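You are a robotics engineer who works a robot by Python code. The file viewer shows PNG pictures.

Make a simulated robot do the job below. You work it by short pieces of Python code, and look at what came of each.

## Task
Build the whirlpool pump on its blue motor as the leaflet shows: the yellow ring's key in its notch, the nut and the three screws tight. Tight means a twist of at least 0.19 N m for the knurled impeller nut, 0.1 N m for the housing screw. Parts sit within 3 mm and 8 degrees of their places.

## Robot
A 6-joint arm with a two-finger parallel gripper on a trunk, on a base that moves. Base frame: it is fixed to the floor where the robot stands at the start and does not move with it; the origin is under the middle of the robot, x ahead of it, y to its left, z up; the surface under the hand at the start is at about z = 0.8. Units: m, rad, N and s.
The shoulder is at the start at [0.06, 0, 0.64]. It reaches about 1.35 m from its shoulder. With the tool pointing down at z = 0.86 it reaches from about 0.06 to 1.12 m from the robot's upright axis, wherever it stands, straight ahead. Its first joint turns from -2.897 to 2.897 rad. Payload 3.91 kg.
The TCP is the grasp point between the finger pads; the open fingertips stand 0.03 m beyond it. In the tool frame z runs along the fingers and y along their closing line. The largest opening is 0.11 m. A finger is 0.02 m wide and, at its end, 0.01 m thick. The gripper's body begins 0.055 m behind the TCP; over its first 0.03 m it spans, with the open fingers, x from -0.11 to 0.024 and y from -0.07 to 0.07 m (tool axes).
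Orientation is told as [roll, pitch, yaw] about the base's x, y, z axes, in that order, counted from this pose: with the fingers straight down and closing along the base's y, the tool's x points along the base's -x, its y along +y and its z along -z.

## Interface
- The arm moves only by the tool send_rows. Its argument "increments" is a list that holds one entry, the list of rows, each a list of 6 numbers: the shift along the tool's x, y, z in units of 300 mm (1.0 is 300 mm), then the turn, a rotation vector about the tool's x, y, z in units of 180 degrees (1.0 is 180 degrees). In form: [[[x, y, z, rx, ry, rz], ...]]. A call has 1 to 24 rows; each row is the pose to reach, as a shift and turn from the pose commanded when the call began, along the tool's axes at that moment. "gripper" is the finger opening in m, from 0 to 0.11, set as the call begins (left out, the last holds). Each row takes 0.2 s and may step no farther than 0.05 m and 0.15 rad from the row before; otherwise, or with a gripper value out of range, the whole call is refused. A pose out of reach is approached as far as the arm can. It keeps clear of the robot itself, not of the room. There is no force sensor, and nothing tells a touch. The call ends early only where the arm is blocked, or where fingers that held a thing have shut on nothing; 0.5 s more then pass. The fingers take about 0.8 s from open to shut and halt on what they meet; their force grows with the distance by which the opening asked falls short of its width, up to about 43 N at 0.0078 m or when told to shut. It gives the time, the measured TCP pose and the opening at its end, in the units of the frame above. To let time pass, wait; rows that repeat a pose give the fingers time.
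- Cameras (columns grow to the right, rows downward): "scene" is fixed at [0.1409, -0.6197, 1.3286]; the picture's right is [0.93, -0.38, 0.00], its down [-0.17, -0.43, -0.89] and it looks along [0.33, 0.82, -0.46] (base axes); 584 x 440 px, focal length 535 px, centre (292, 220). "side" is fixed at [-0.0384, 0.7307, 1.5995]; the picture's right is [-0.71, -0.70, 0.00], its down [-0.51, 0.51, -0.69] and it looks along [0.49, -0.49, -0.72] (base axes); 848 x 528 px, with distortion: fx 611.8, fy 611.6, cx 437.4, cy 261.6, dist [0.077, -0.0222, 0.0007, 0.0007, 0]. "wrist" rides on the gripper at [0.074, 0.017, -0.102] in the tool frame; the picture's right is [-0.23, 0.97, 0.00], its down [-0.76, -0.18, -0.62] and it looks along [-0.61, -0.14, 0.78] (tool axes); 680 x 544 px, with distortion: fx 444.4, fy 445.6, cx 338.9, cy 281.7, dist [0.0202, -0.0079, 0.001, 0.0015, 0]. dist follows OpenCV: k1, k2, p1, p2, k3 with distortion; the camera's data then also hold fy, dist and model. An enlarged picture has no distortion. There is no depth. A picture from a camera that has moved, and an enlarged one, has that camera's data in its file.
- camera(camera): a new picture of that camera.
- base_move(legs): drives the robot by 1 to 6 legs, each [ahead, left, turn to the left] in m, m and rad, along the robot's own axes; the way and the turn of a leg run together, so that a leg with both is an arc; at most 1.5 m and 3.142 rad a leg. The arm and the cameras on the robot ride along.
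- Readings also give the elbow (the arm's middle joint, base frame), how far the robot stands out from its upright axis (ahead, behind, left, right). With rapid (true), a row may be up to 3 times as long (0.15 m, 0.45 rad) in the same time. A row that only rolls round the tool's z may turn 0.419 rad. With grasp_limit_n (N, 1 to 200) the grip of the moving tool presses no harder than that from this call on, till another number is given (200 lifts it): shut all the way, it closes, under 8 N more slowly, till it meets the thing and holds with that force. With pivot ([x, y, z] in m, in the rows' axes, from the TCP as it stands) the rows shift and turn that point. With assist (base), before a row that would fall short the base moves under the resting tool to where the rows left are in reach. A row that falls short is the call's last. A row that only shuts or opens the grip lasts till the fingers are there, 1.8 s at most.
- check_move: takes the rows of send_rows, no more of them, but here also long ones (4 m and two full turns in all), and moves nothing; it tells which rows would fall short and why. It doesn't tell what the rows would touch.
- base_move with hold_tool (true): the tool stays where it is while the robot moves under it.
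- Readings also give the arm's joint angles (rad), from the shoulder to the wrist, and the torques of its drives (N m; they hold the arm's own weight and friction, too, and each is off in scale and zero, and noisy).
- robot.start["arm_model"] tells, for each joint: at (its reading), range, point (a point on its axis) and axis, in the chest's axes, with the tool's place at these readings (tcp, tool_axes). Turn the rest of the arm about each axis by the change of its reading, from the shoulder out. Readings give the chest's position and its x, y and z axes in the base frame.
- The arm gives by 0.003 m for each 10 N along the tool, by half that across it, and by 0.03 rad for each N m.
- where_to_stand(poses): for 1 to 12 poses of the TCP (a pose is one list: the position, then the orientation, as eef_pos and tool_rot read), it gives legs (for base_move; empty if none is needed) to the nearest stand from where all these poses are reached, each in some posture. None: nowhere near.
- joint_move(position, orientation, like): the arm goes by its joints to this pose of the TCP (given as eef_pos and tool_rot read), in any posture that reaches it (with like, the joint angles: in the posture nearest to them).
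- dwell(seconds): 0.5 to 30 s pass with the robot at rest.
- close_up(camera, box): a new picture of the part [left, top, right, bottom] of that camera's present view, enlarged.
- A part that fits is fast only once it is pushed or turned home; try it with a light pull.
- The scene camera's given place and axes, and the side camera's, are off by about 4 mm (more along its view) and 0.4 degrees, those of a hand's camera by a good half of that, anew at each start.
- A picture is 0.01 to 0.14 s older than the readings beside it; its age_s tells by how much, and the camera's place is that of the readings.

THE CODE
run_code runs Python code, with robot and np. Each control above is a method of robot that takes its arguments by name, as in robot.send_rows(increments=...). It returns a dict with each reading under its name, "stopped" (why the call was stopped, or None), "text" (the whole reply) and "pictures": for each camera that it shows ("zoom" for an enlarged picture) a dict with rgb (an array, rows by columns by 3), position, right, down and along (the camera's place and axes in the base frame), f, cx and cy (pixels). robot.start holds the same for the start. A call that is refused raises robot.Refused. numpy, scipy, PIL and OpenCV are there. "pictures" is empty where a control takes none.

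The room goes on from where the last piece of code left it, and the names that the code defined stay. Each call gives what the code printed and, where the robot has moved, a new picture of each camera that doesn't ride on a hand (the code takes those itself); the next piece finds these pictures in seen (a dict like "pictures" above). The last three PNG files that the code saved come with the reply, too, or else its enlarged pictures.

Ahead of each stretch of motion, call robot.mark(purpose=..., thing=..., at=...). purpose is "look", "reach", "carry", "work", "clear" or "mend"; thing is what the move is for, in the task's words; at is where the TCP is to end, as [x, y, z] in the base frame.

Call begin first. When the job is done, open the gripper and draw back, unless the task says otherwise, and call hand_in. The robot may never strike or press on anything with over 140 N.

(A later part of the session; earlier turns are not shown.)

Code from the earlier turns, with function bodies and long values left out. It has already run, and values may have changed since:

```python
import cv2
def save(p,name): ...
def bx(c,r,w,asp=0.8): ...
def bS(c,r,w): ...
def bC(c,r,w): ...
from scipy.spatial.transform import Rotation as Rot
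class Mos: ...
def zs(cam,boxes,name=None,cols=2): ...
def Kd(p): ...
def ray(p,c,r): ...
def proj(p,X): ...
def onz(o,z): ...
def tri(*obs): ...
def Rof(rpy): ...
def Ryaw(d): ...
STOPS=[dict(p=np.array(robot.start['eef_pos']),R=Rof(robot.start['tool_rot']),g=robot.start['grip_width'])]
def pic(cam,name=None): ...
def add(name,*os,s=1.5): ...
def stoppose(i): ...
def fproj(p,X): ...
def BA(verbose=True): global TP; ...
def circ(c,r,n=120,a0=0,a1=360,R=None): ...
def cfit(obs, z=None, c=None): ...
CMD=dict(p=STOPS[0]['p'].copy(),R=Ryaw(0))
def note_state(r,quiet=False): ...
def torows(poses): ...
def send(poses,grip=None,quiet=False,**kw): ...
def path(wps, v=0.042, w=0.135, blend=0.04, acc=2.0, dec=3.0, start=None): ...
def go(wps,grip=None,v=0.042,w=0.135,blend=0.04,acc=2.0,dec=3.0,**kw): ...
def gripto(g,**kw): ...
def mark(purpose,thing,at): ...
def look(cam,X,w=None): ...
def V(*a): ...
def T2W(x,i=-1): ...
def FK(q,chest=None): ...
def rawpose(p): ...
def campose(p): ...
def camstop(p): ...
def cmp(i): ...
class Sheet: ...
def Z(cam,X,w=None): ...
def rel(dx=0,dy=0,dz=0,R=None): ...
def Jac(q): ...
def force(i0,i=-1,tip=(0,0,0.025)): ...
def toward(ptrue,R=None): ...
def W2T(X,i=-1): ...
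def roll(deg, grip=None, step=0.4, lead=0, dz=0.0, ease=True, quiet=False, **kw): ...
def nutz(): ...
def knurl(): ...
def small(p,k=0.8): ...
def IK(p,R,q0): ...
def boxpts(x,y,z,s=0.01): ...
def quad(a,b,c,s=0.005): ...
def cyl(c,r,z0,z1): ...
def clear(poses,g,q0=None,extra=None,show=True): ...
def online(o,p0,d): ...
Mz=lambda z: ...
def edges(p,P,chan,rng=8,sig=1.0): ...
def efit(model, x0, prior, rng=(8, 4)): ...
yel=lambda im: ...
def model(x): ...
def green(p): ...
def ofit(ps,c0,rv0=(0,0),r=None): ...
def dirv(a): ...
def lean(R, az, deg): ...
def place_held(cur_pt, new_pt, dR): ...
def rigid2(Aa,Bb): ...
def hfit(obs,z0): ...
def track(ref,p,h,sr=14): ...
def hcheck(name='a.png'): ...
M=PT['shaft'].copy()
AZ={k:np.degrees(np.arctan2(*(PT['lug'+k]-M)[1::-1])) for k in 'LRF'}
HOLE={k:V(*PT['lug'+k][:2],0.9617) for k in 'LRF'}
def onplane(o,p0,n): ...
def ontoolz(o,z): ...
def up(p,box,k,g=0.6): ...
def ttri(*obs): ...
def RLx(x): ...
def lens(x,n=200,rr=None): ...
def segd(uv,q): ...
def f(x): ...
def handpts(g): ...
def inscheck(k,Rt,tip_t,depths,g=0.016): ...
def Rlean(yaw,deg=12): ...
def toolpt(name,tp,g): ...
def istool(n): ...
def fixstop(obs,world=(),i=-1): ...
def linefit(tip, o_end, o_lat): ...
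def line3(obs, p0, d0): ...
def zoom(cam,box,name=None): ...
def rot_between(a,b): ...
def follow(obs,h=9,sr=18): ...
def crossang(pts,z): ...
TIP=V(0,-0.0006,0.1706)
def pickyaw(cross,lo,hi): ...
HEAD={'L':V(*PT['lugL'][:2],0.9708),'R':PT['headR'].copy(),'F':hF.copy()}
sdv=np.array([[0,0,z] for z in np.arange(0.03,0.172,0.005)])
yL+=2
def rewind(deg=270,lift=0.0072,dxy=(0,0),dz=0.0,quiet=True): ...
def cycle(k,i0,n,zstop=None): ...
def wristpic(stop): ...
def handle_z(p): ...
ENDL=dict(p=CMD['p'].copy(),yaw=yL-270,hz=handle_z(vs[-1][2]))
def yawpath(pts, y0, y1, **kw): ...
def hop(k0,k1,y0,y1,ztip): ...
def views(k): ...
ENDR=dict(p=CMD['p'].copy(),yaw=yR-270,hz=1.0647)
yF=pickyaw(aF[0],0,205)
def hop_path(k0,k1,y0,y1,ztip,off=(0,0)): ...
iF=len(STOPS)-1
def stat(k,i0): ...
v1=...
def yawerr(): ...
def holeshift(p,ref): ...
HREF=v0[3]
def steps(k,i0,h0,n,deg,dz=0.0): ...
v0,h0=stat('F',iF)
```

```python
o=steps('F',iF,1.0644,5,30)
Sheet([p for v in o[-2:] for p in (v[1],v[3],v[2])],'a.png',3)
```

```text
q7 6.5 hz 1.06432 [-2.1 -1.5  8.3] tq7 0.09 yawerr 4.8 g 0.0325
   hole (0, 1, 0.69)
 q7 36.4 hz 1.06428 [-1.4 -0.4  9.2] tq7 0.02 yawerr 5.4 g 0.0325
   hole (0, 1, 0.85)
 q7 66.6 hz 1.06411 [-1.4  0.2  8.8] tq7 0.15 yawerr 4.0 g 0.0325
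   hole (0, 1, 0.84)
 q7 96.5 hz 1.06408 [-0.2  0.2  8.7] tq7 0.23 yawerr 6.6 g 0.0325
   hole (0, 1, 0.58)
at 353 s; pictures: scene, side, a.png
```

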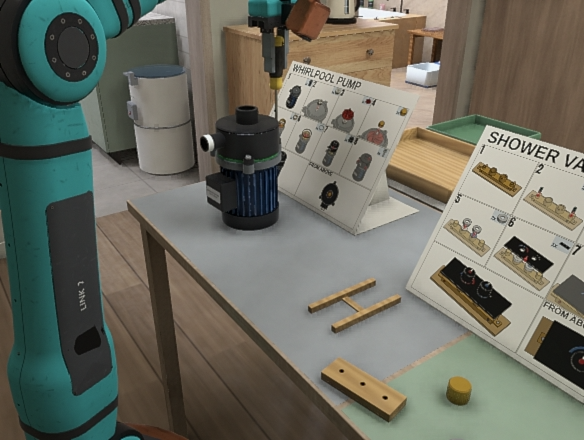

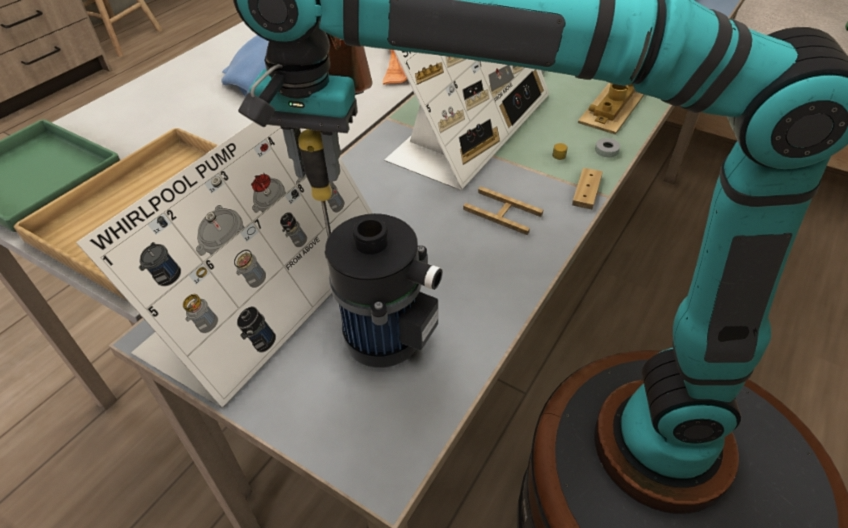

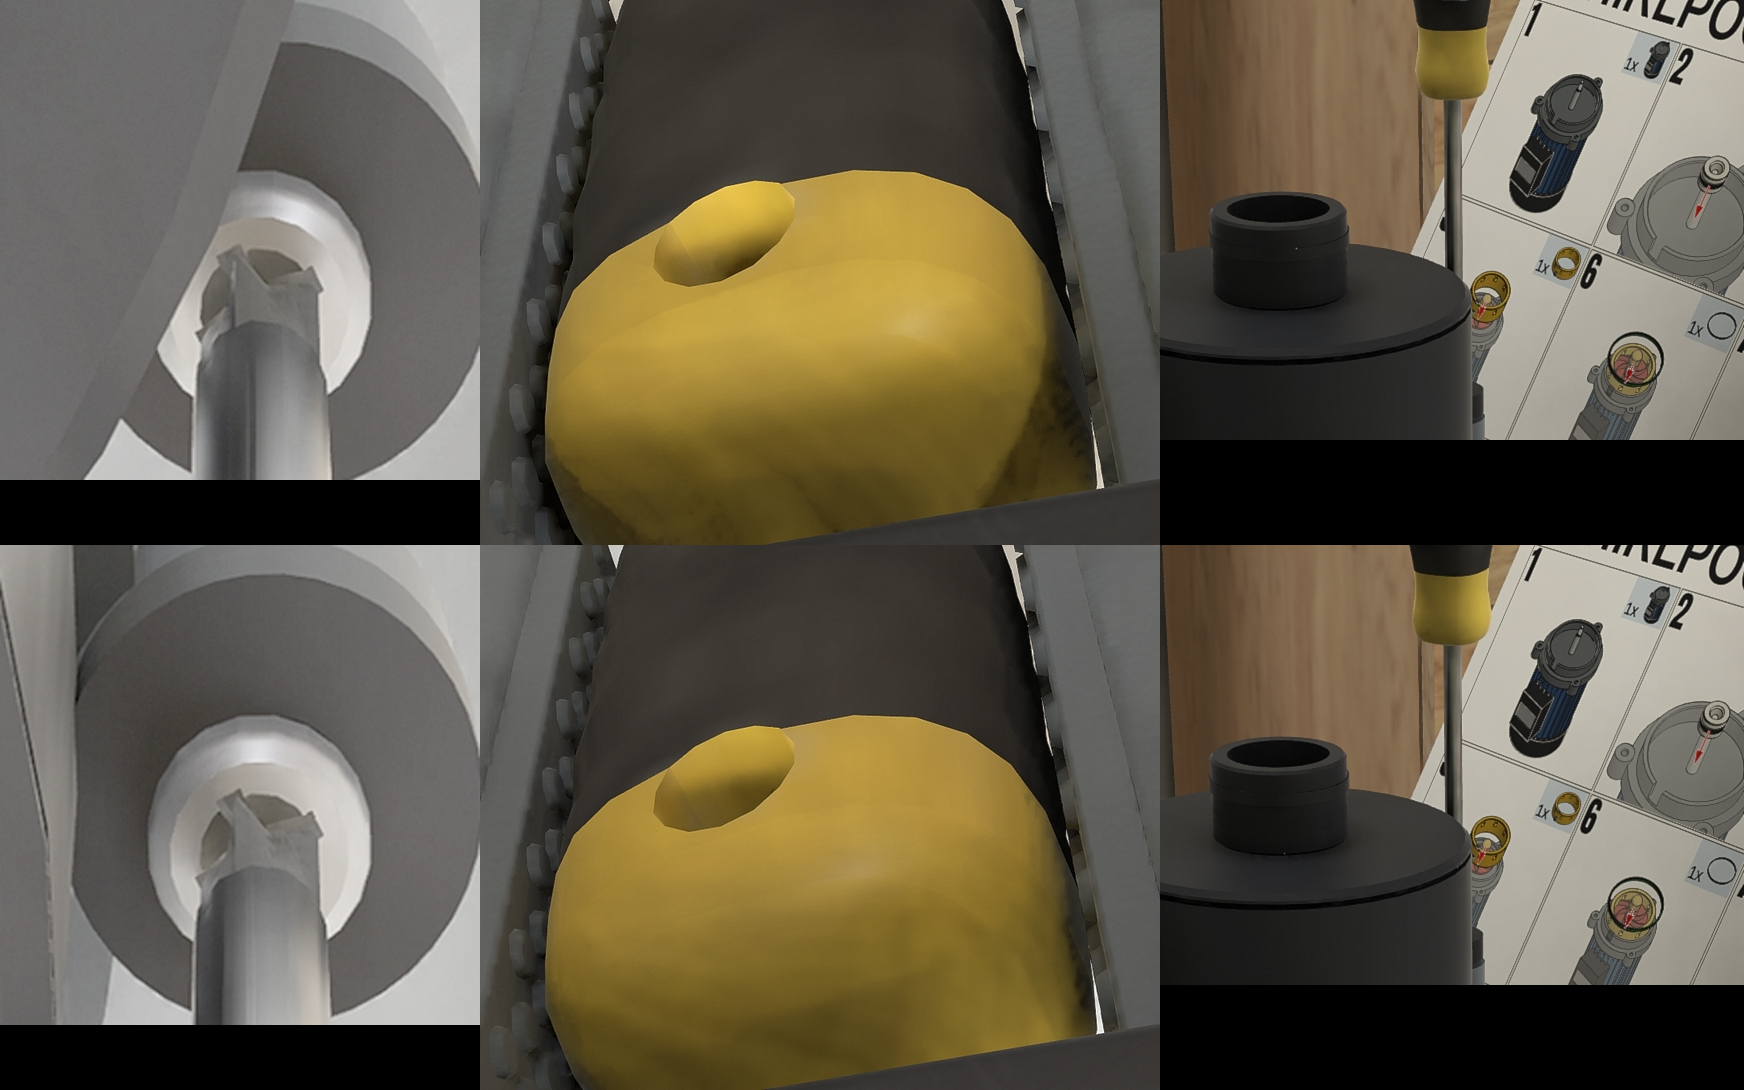

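```python
o=steps('F',iF,1.0641,1,30)
ps=[Z('scene',HOLE['R'],40),Z('side',HOLE['L'],60)]
Sheet([p for v in o[-1:] for p in (v[1],v[3],v[2])]+ps,'a.png',3)
for _ in range(3):
    r=robot.camera(camera='wrist'); print({k:v for k,v in r.items() if 'torq' in k or 'time' in k})
```

```text
q7 126.5 hz 1.06398 [-1.1  0.3  9.1] tq7 0.27 yawerr 5.2 g 0.0325
   hole (0, 1, 0.57)
{}
{}
{}
at 354 s; pictures: scene, side, a.png
```

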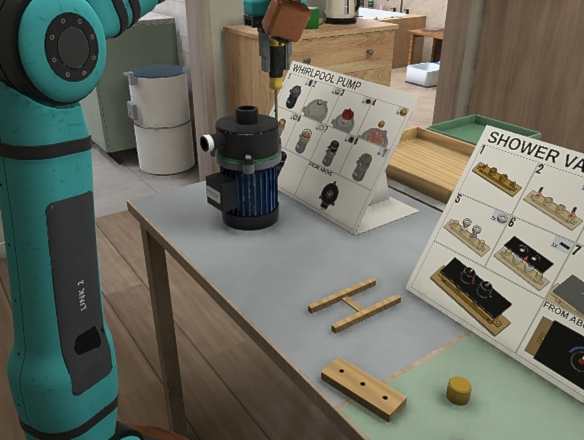

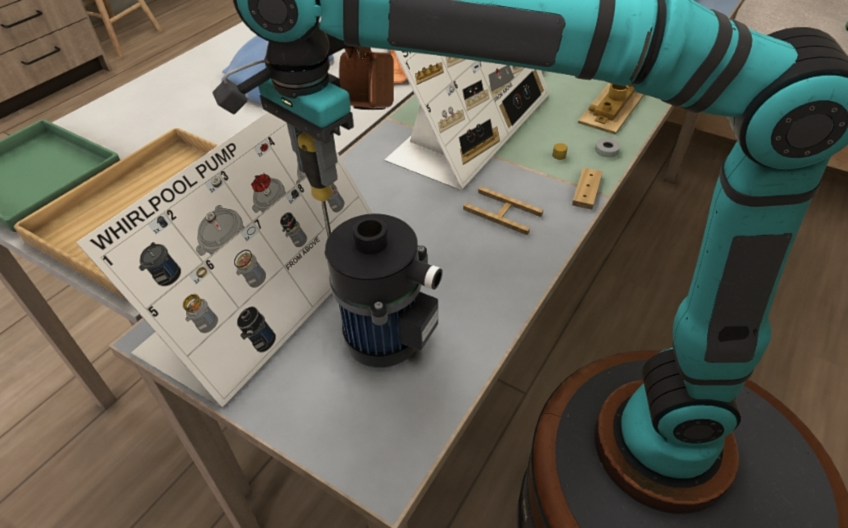

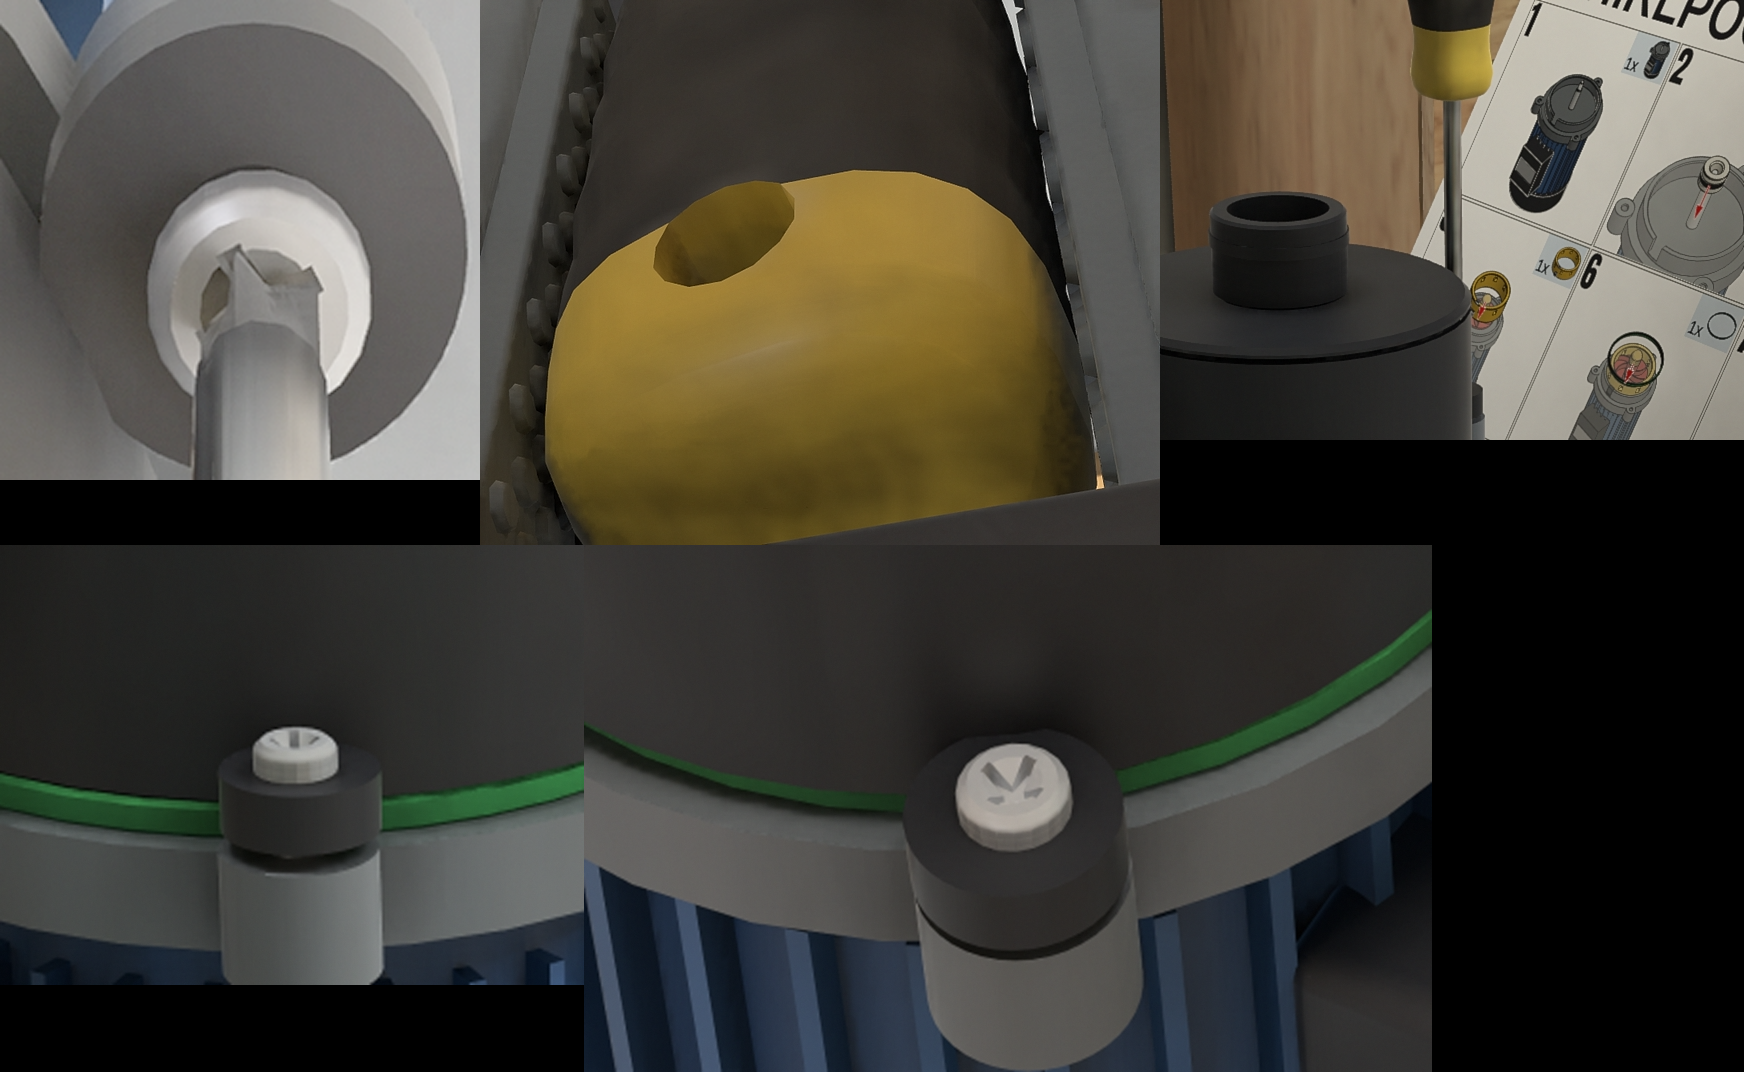

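```python
o=steps('F',iF,1.0640,1,30)
ps=[Z('scene',HOLE['R'],40),Z('side',HOLE['L'],60)]
Sheet([p for v in o[-1:] for p in (v[1],v[3],v[2])]+ps,'a.png',3)
```

```text
q7 156.3 hz 1.06384 [-0.5  0.6 12.1] tq7 0.38 yawerr 10.8 g 0.0325
   hole (0, 1, 0.68)
at 355 s; pictures: scene, side, a.png
```

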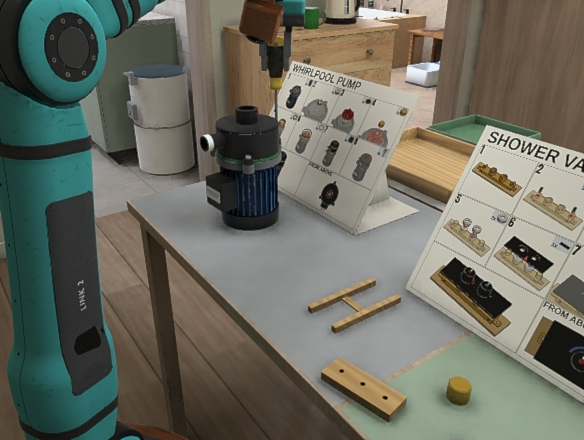

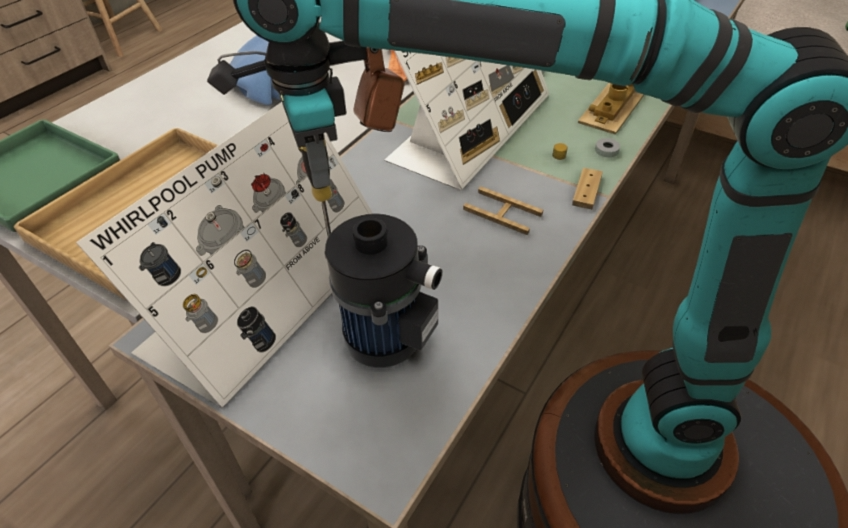

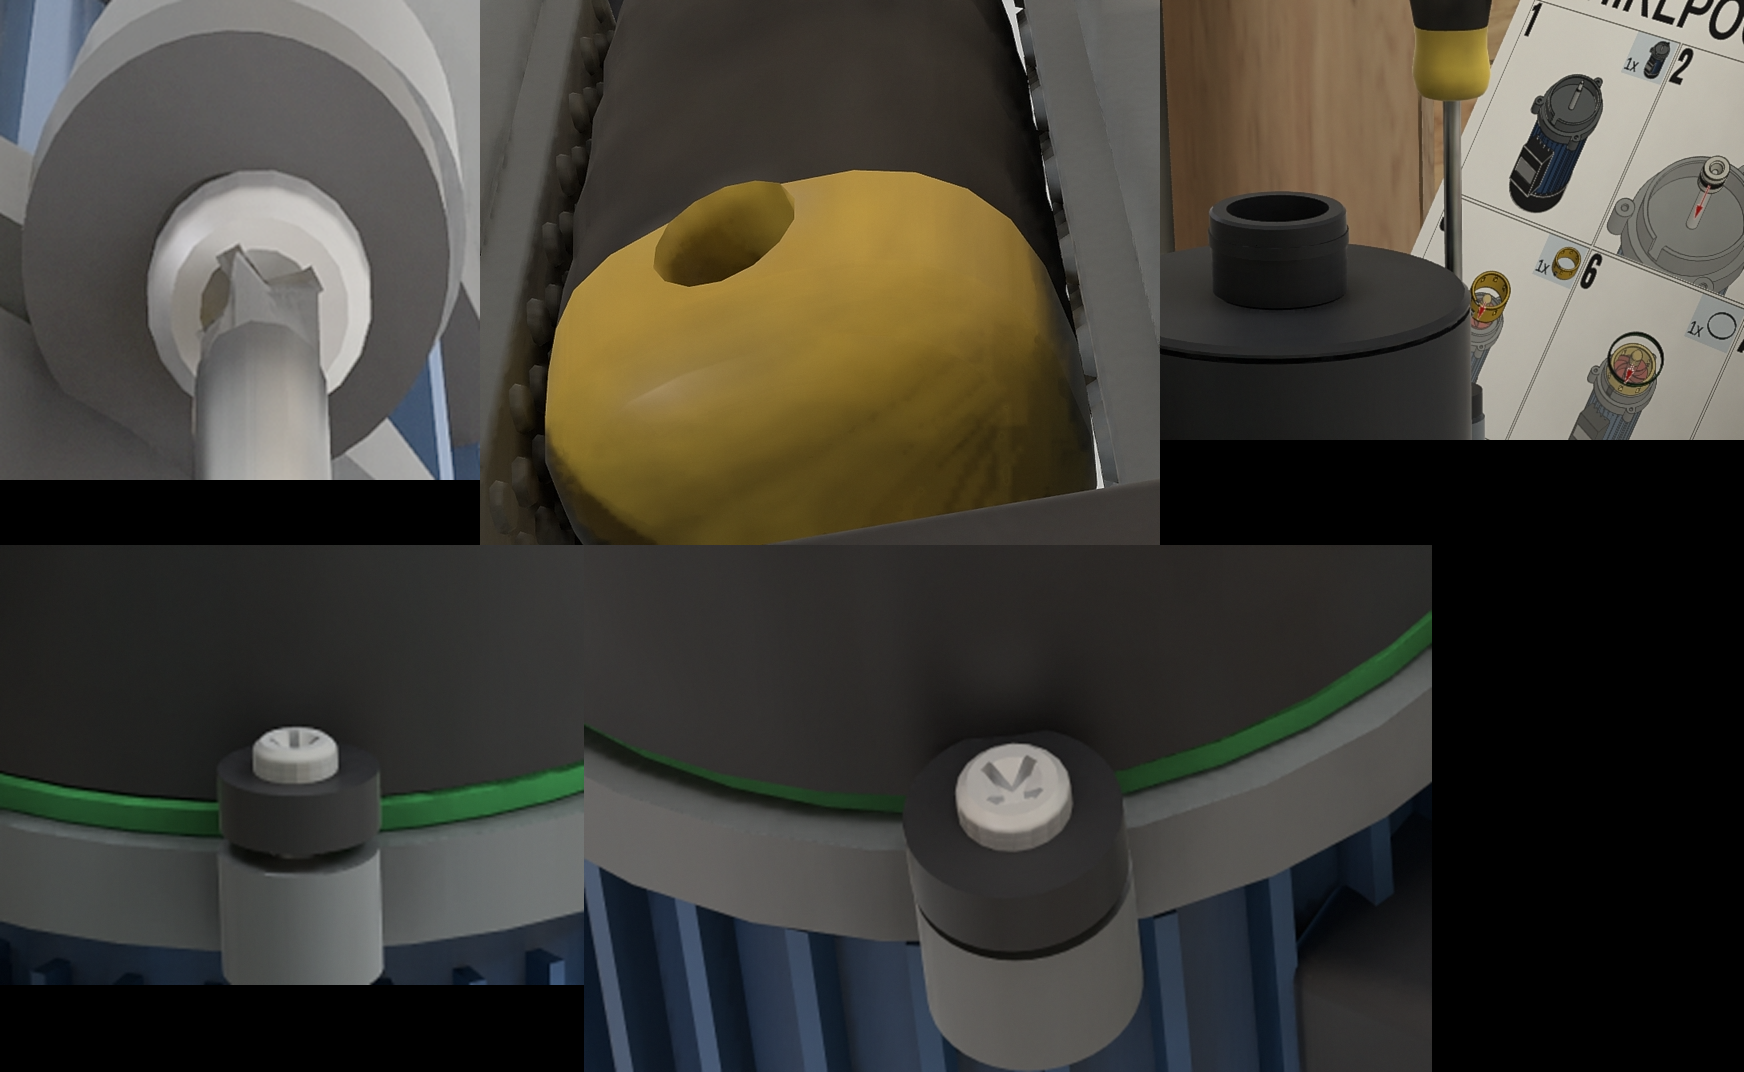

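```python
ENDF=dict(p=CMD['p'].copy(),yaw=yF-315,hz=1.06384)
def hop2(k0,k1,y0,y1,t):
    zt=1.055+TIP[2]
    mid=(HEAD[k0]+HEAD[k1])/2; mid[:2]=M[:2]+(mid-M)[:2]/np.linalg.norm((mid-M)[:2])*0.06; mid[2]=zt
    pts=[V(*CMD['p'][:2],zt-0.015)+0.003*dirv(AZ[k0]),mid,V(*t[:2],zt-0.015)+0.004*dirv(AZ[k1]),t]
    P=path([(p,CMD['R']) for p in pts],v=0.022,blend=0.018,acc=3,dec=5); n=len(P); u=np.clip((np.arange(1,n+1)-2)/(n-4),0,1); ya=y0+2.5
    return [(CMD['p'].copy(),Ryaw(ya))]+[(p,Ryaw(ya+(y1-ya)*x)) for (p,_),x in zip(P,u)]
print(np.abs(CMD['R']-Ryaw(ENDF['yaw'])).max())
t=V(*ENDL['p'][:2],1.137); P=hop2('F','L',ENDF['yaw'],yL,t)
print(len(P),[round(1000*(p[2]-CMD['p'][2]),1) for p,_ in P[:5]],np.radians((yL-ENDF['yaw'])/(len(P)-5)))
q=clear(P,0.0325,extra=sdv)
mark('reach','housing screw',t); r=send(P,rapid=True); iL2=len(STOPS)-1
v=views('L'); print(handle_z(v[2])); Sheet(v,'a.png',3)
```

```text
6.661338147750939e-16
19 [np.float64(0.0), np.float64(3.5), np.float64(14.0), np.float64(31.4), np.float64(52.2)] 0.3714503436505758
19 rows; joint margin 0.15 {('held', 'motor'): (1, 0)} [-0.9  -0.09  0.    1.55  0.    1.69 -2.27]
#161 t=359.1 p [0.3893 0.4175 1.1401] rot [0.003, -0.001, -3.108] g 0.0325 err mm [0.5 1.1 3.1] mrad [-3.   0.9 -1.3] tq [-0.85, -20.75, 2.83, -21.91, -0.07, 0.11, 0.24] 
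1.07015
at 359 s; pictures: scene, side, a.png
```

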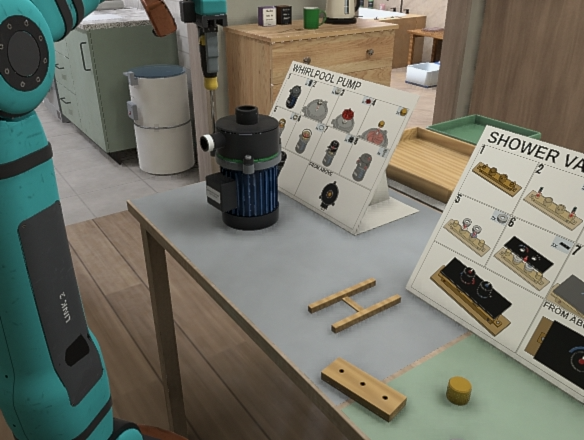

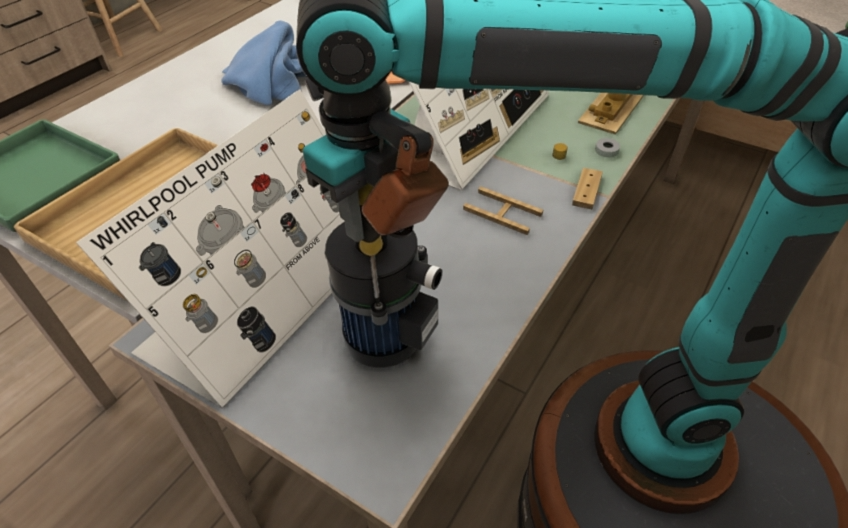

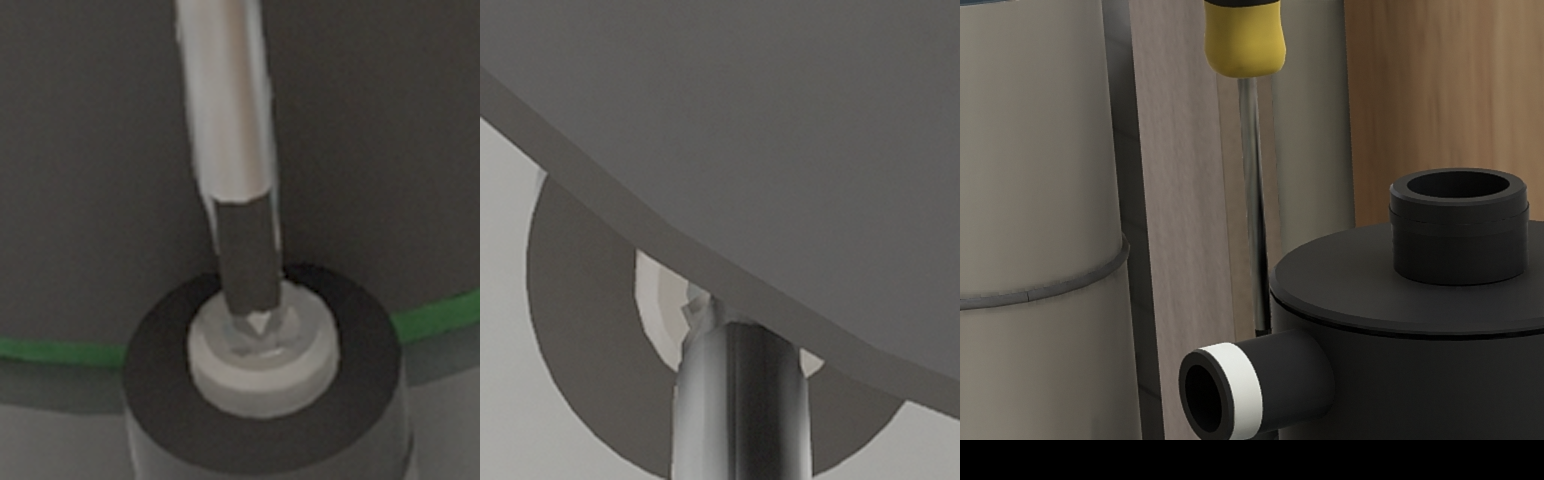

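```python
p0=CMD['p'].copy(); t=p0+V(-0.0003,-0.0004,-0.0099)
mark('reach','housing screw',t)
r=send([(p0+V(-0.0003,-0.0004,-d),CMD['R']) for d in (0.0012,0.004,0.0075,0.0099)],quiet=True)
v0,h0=stat('L',iL2); o=[v0]
if h0<1.0654:
    mark('work','housing screw',t-V(0,0,0.0006))
    for j in range(3):
        r=roll(45,dz=0.000125,quiet=True,ease=False); v,h=stat('L',iL2); o.append(v)
        if r['stopped'] or STOPS[-1]['tq'][6]>0.27 or h>h0+0.0004: break
Sheet([p for v in o for p in v[:3]],'a.png',3)
```

```text
q7 -130.1 hz 1.06485 [ 0.9  1.4 11.9] tq7 0.16 yawerr -2.3 g 0.0325
 q7 -85.4 hz 1.06481 [-0.3  1.3 12. ] tq7 0.11 yawerr 4.9 g 0.0325
 q7 -40.8 hz 1.0646 [-0.4 -0.1 13.9] tq7 0.18 yawerr 8.3 g 0.0325
 q7 4.2 hz 1.06445 [-0.2  0.3 12.2] tq7 0.21 yawerr 9.7 g 0.0325
at 363 s; pictures: scene, side, a.png
```

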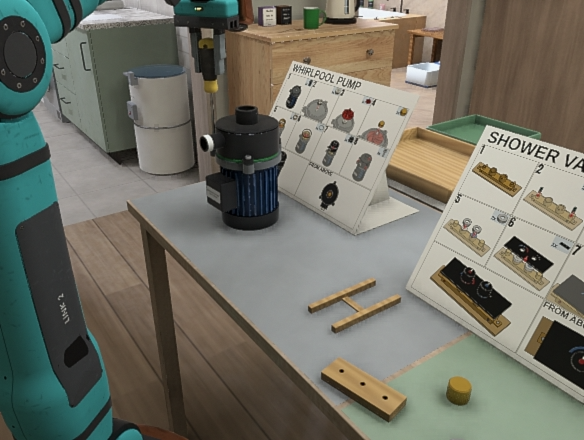

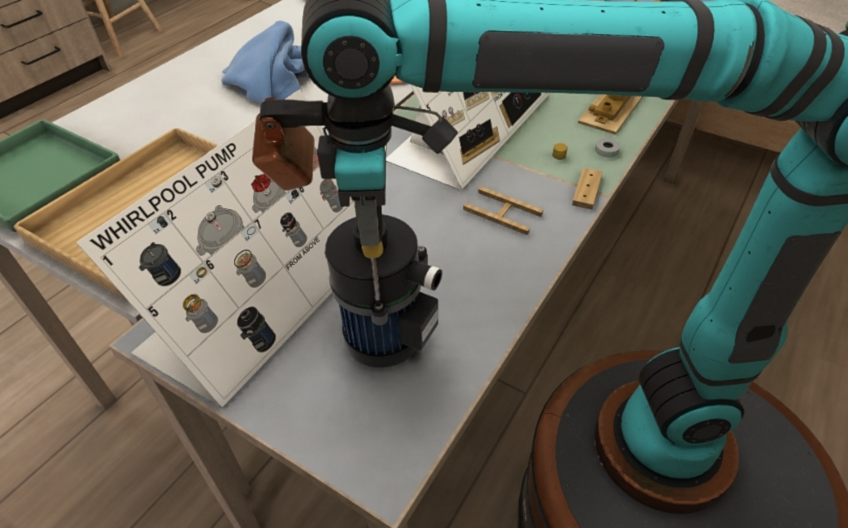

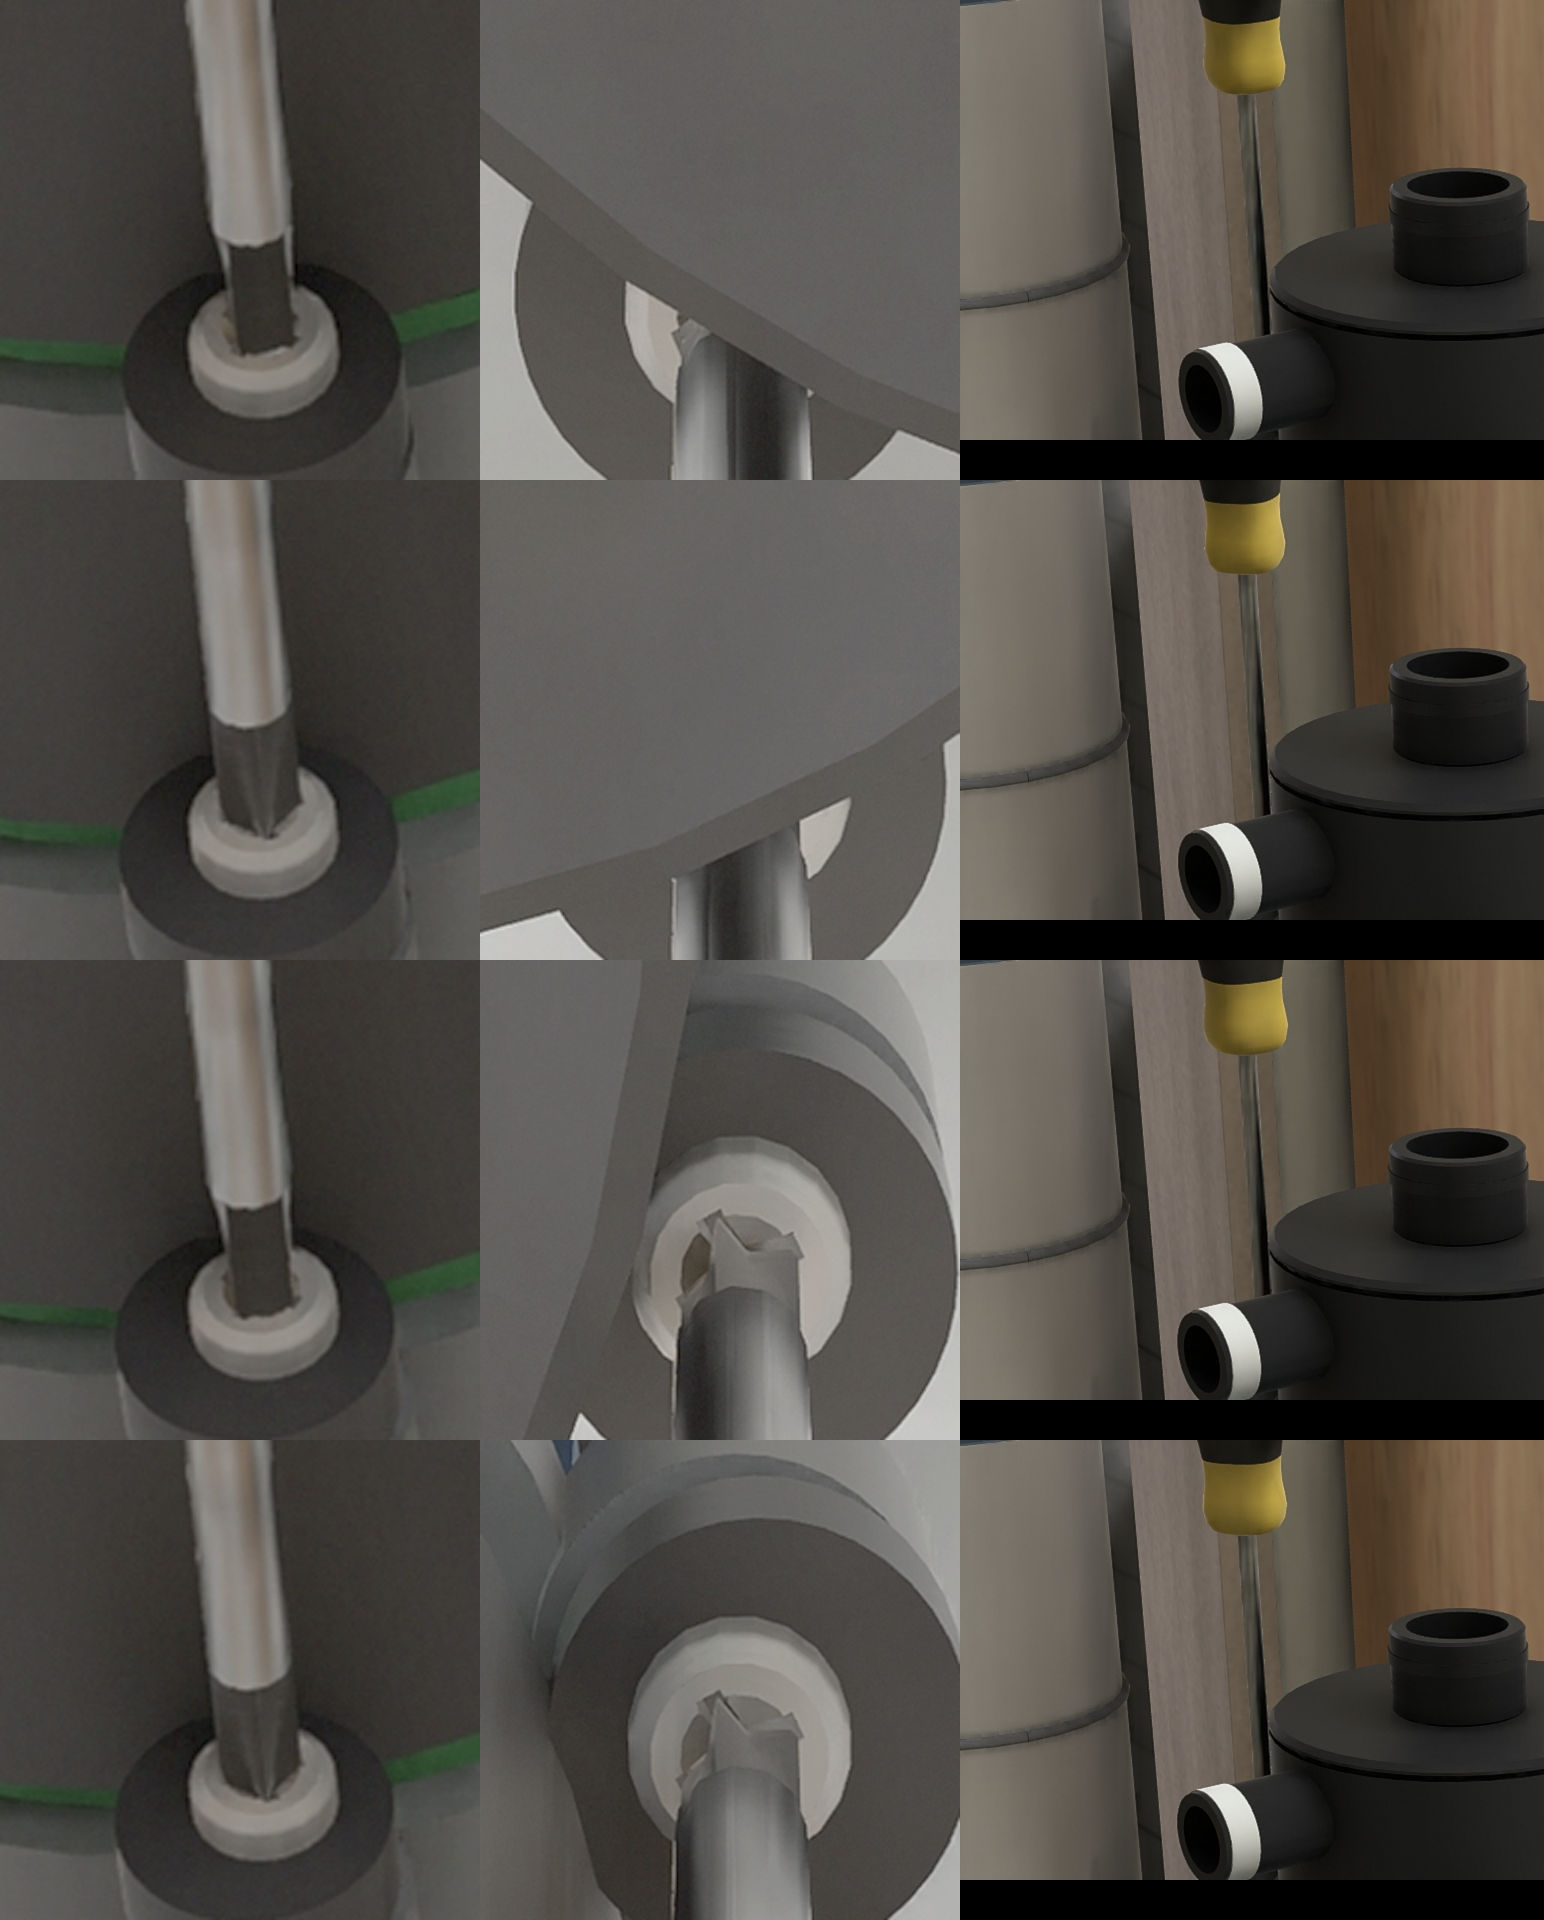

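```python
o=[]; turned=135
for j,d in enumerate((45,40,35,30)):
    r=roll(d,dz=d/360*0.001,quiet=True,ease=False); turned+=d; v,h=stat('L',iL2); o.append(v); print(holeshift(v[3],HREF))
    if r['stopped'] or STOPS[-1]['tq'][6]>0.33 or h>1.0649 or yawerr()>14: break
Sheet([p for v in o[-2:] for p in v[:3]],'a.png',3); print(turned)
```

```text
q7 49.1 hz 1.06434 [-0.3  1.4 12.3] tq7 0.23 yawerr 11.1 g 0.0325
(0, 0, 0.68)
 q7 87.5 hz 1.06432 [-0.9  1.4 12.5] tq7 1.25 yawerr 42.2 g 0.0332
(-30, 2, 0.68)
220
at 365 s; pictures: scene, side, a.png
```

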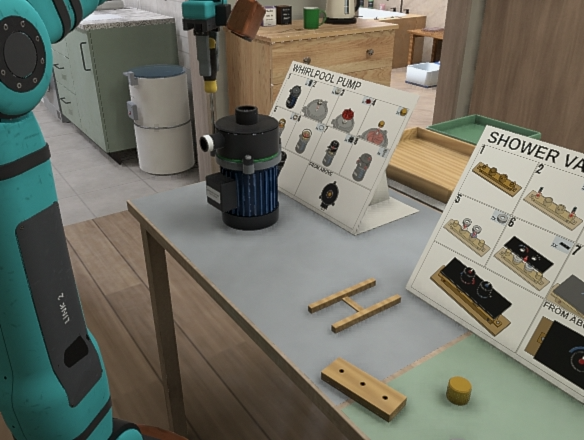

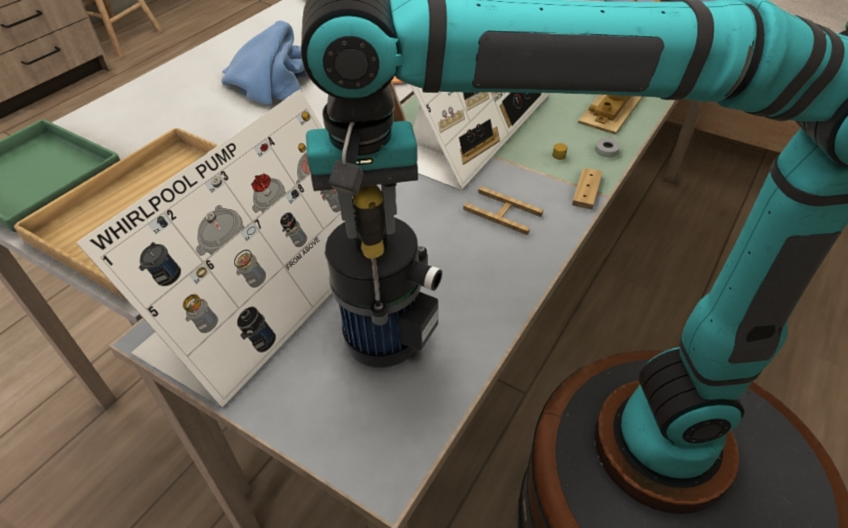

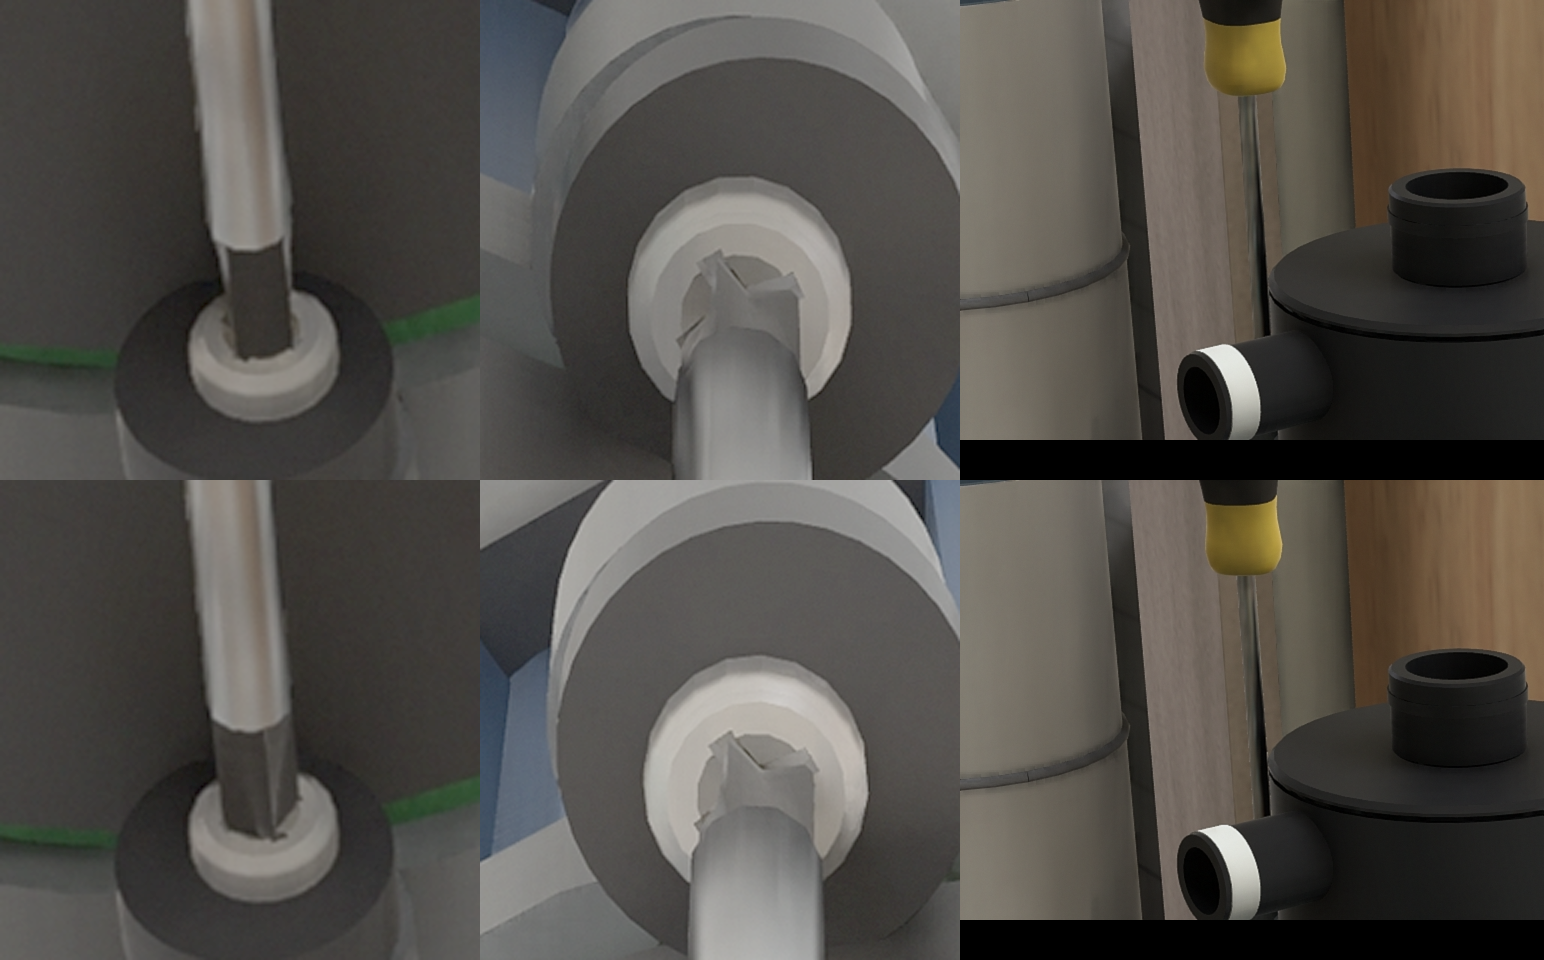

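```python
mark('clear','housing screw',CMD['p'])
r=roll(-8,quiet=True,ease=False); turned-=8; v,h=stat('L',iL2); print(holeshift(v[3],HREF))
Sheet([o[-1][0],o[-1][1],o[-1][3],v[0],v[1],v[3]],'a.png',3)
```

```text
q7 82.0 hz 1.06427 [-1.3  0.8 12.3] tq7 0.12 yawerr -3.4 g 0.0332
(-30, 3, 0.69)
at 366 s; pictures: scene, side, a.png
```

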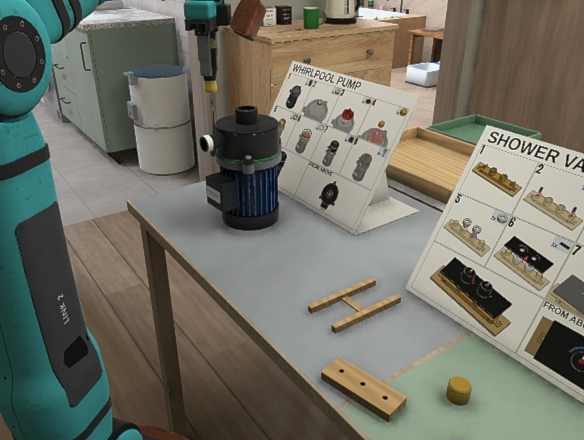

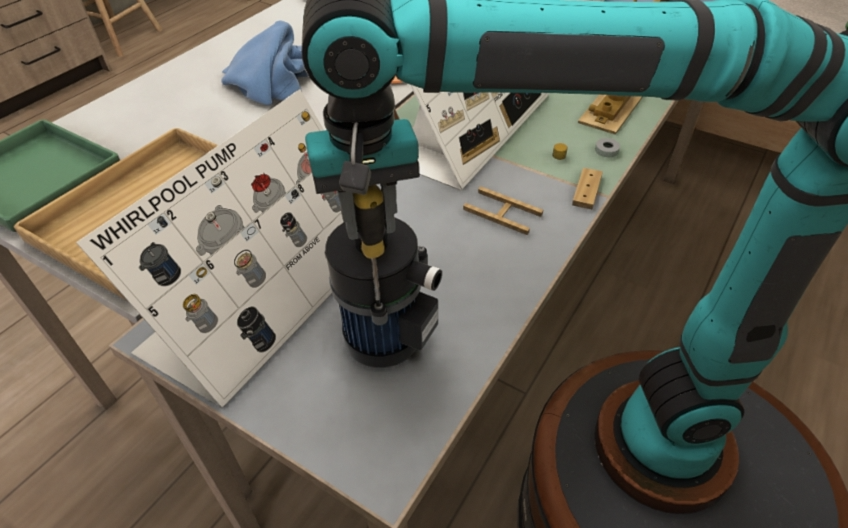

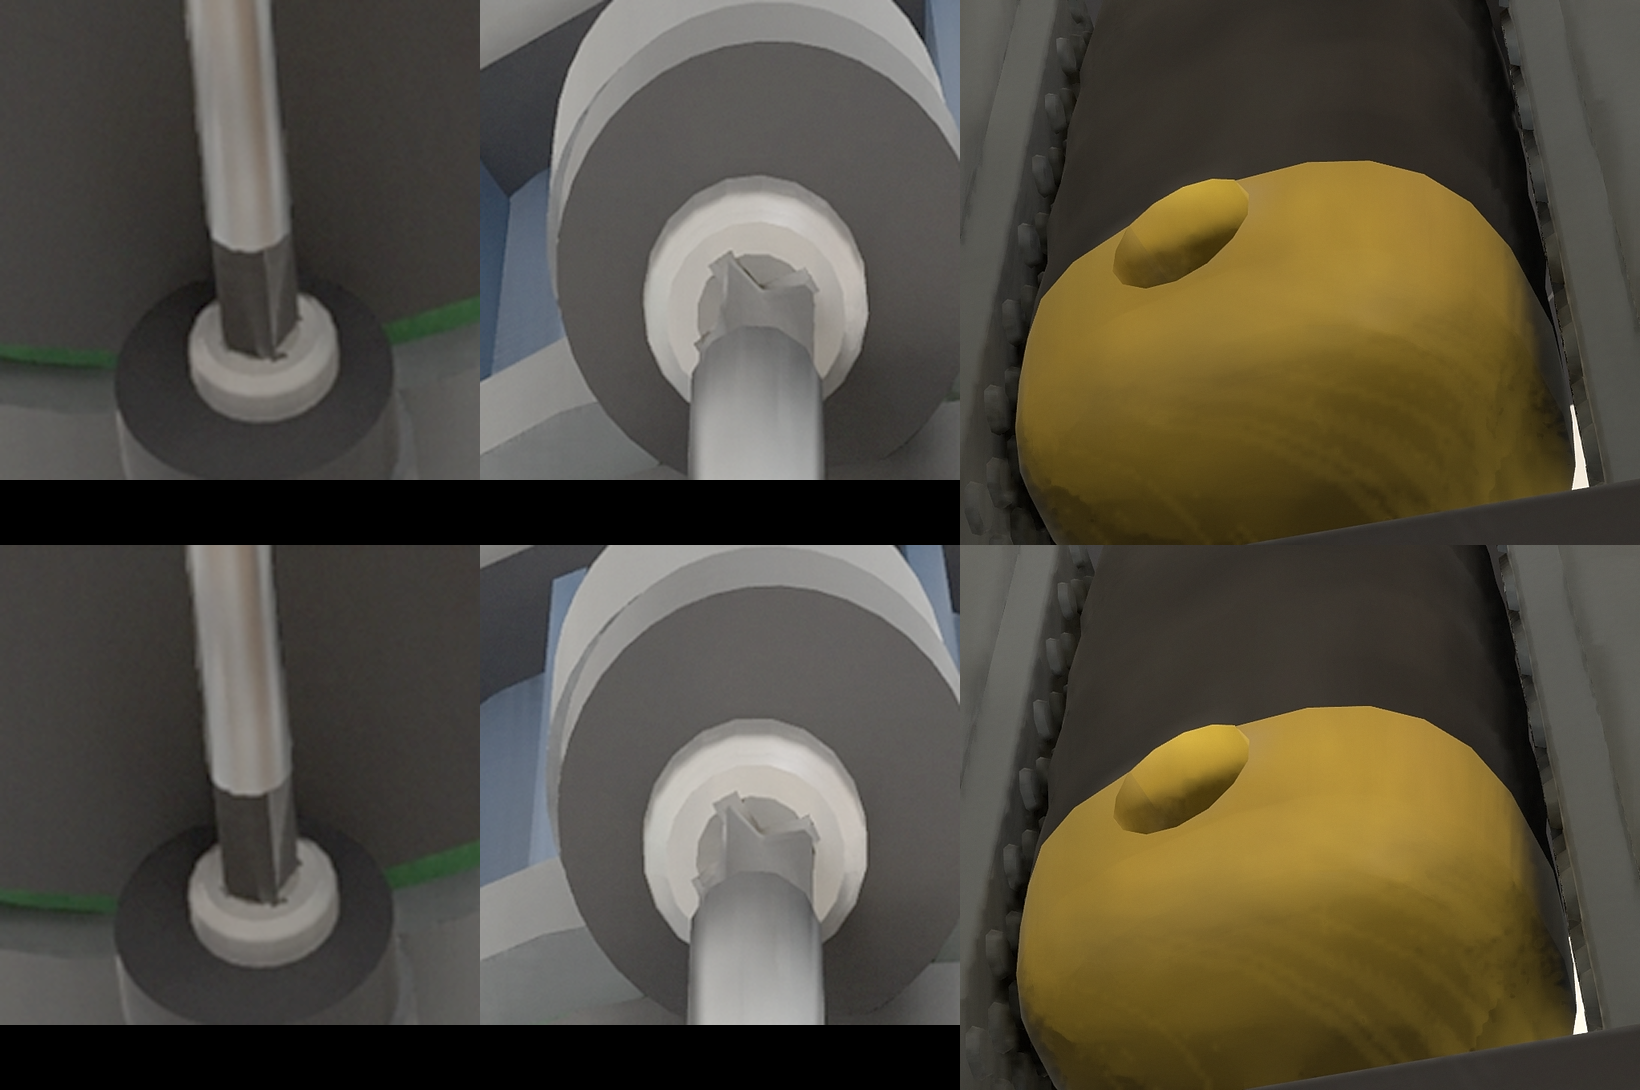

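```python
HREF0=HREF; HREF=v[3]; WING=15.5
yl=yL-turned; print(np.abs(CMD['R']-Ryaw(yl)).max()); yR2=147.5
t=V(*ENDR['p'][:2],1.1385)+0.0005*dirv(44); P=hop2('L','R',yl-2.5,yR2,t)[1:]
q=clear(P,0.0332,extra=sdv)
mark('reach','housing screw',t); r=send(P,rapid=True); iR2=len(STOPS)-1
v,h=stat('R',iR2); print(holeshift(v[3],HREF))
ps=[Z('scene',HOLE['R'],40),Z('side',HOLE['L'],60)]; S=Sheet(v[:3]+ps,'a.png',3)
```

```text
2.220446049250313e-16
17 rows; joint margin 0.15 {('held', 'motor'): (3, 0)} [-0.7  -0.18  0.    1.63  0.    1.7  -1.88]
#169 t=369.9 p [0.4249 0.305  1.1404] rot [-0.001, 0.003, 2.575] g 0.0332 err mm [0.1 1.1 1.9] mrad [-0.8 -3.1  0.6] tq [-0.29, -14.53, 3.19, -22.0, -0.01, 0.21, 0.25] 
 q7 -107.5 hz 1.07135 [0. 0. 0.] tq7 0.25 yawerr 0.6 g 0.0332
(1, 1, 0.57)
at 370 s; pictures: scene, side, a.png
```

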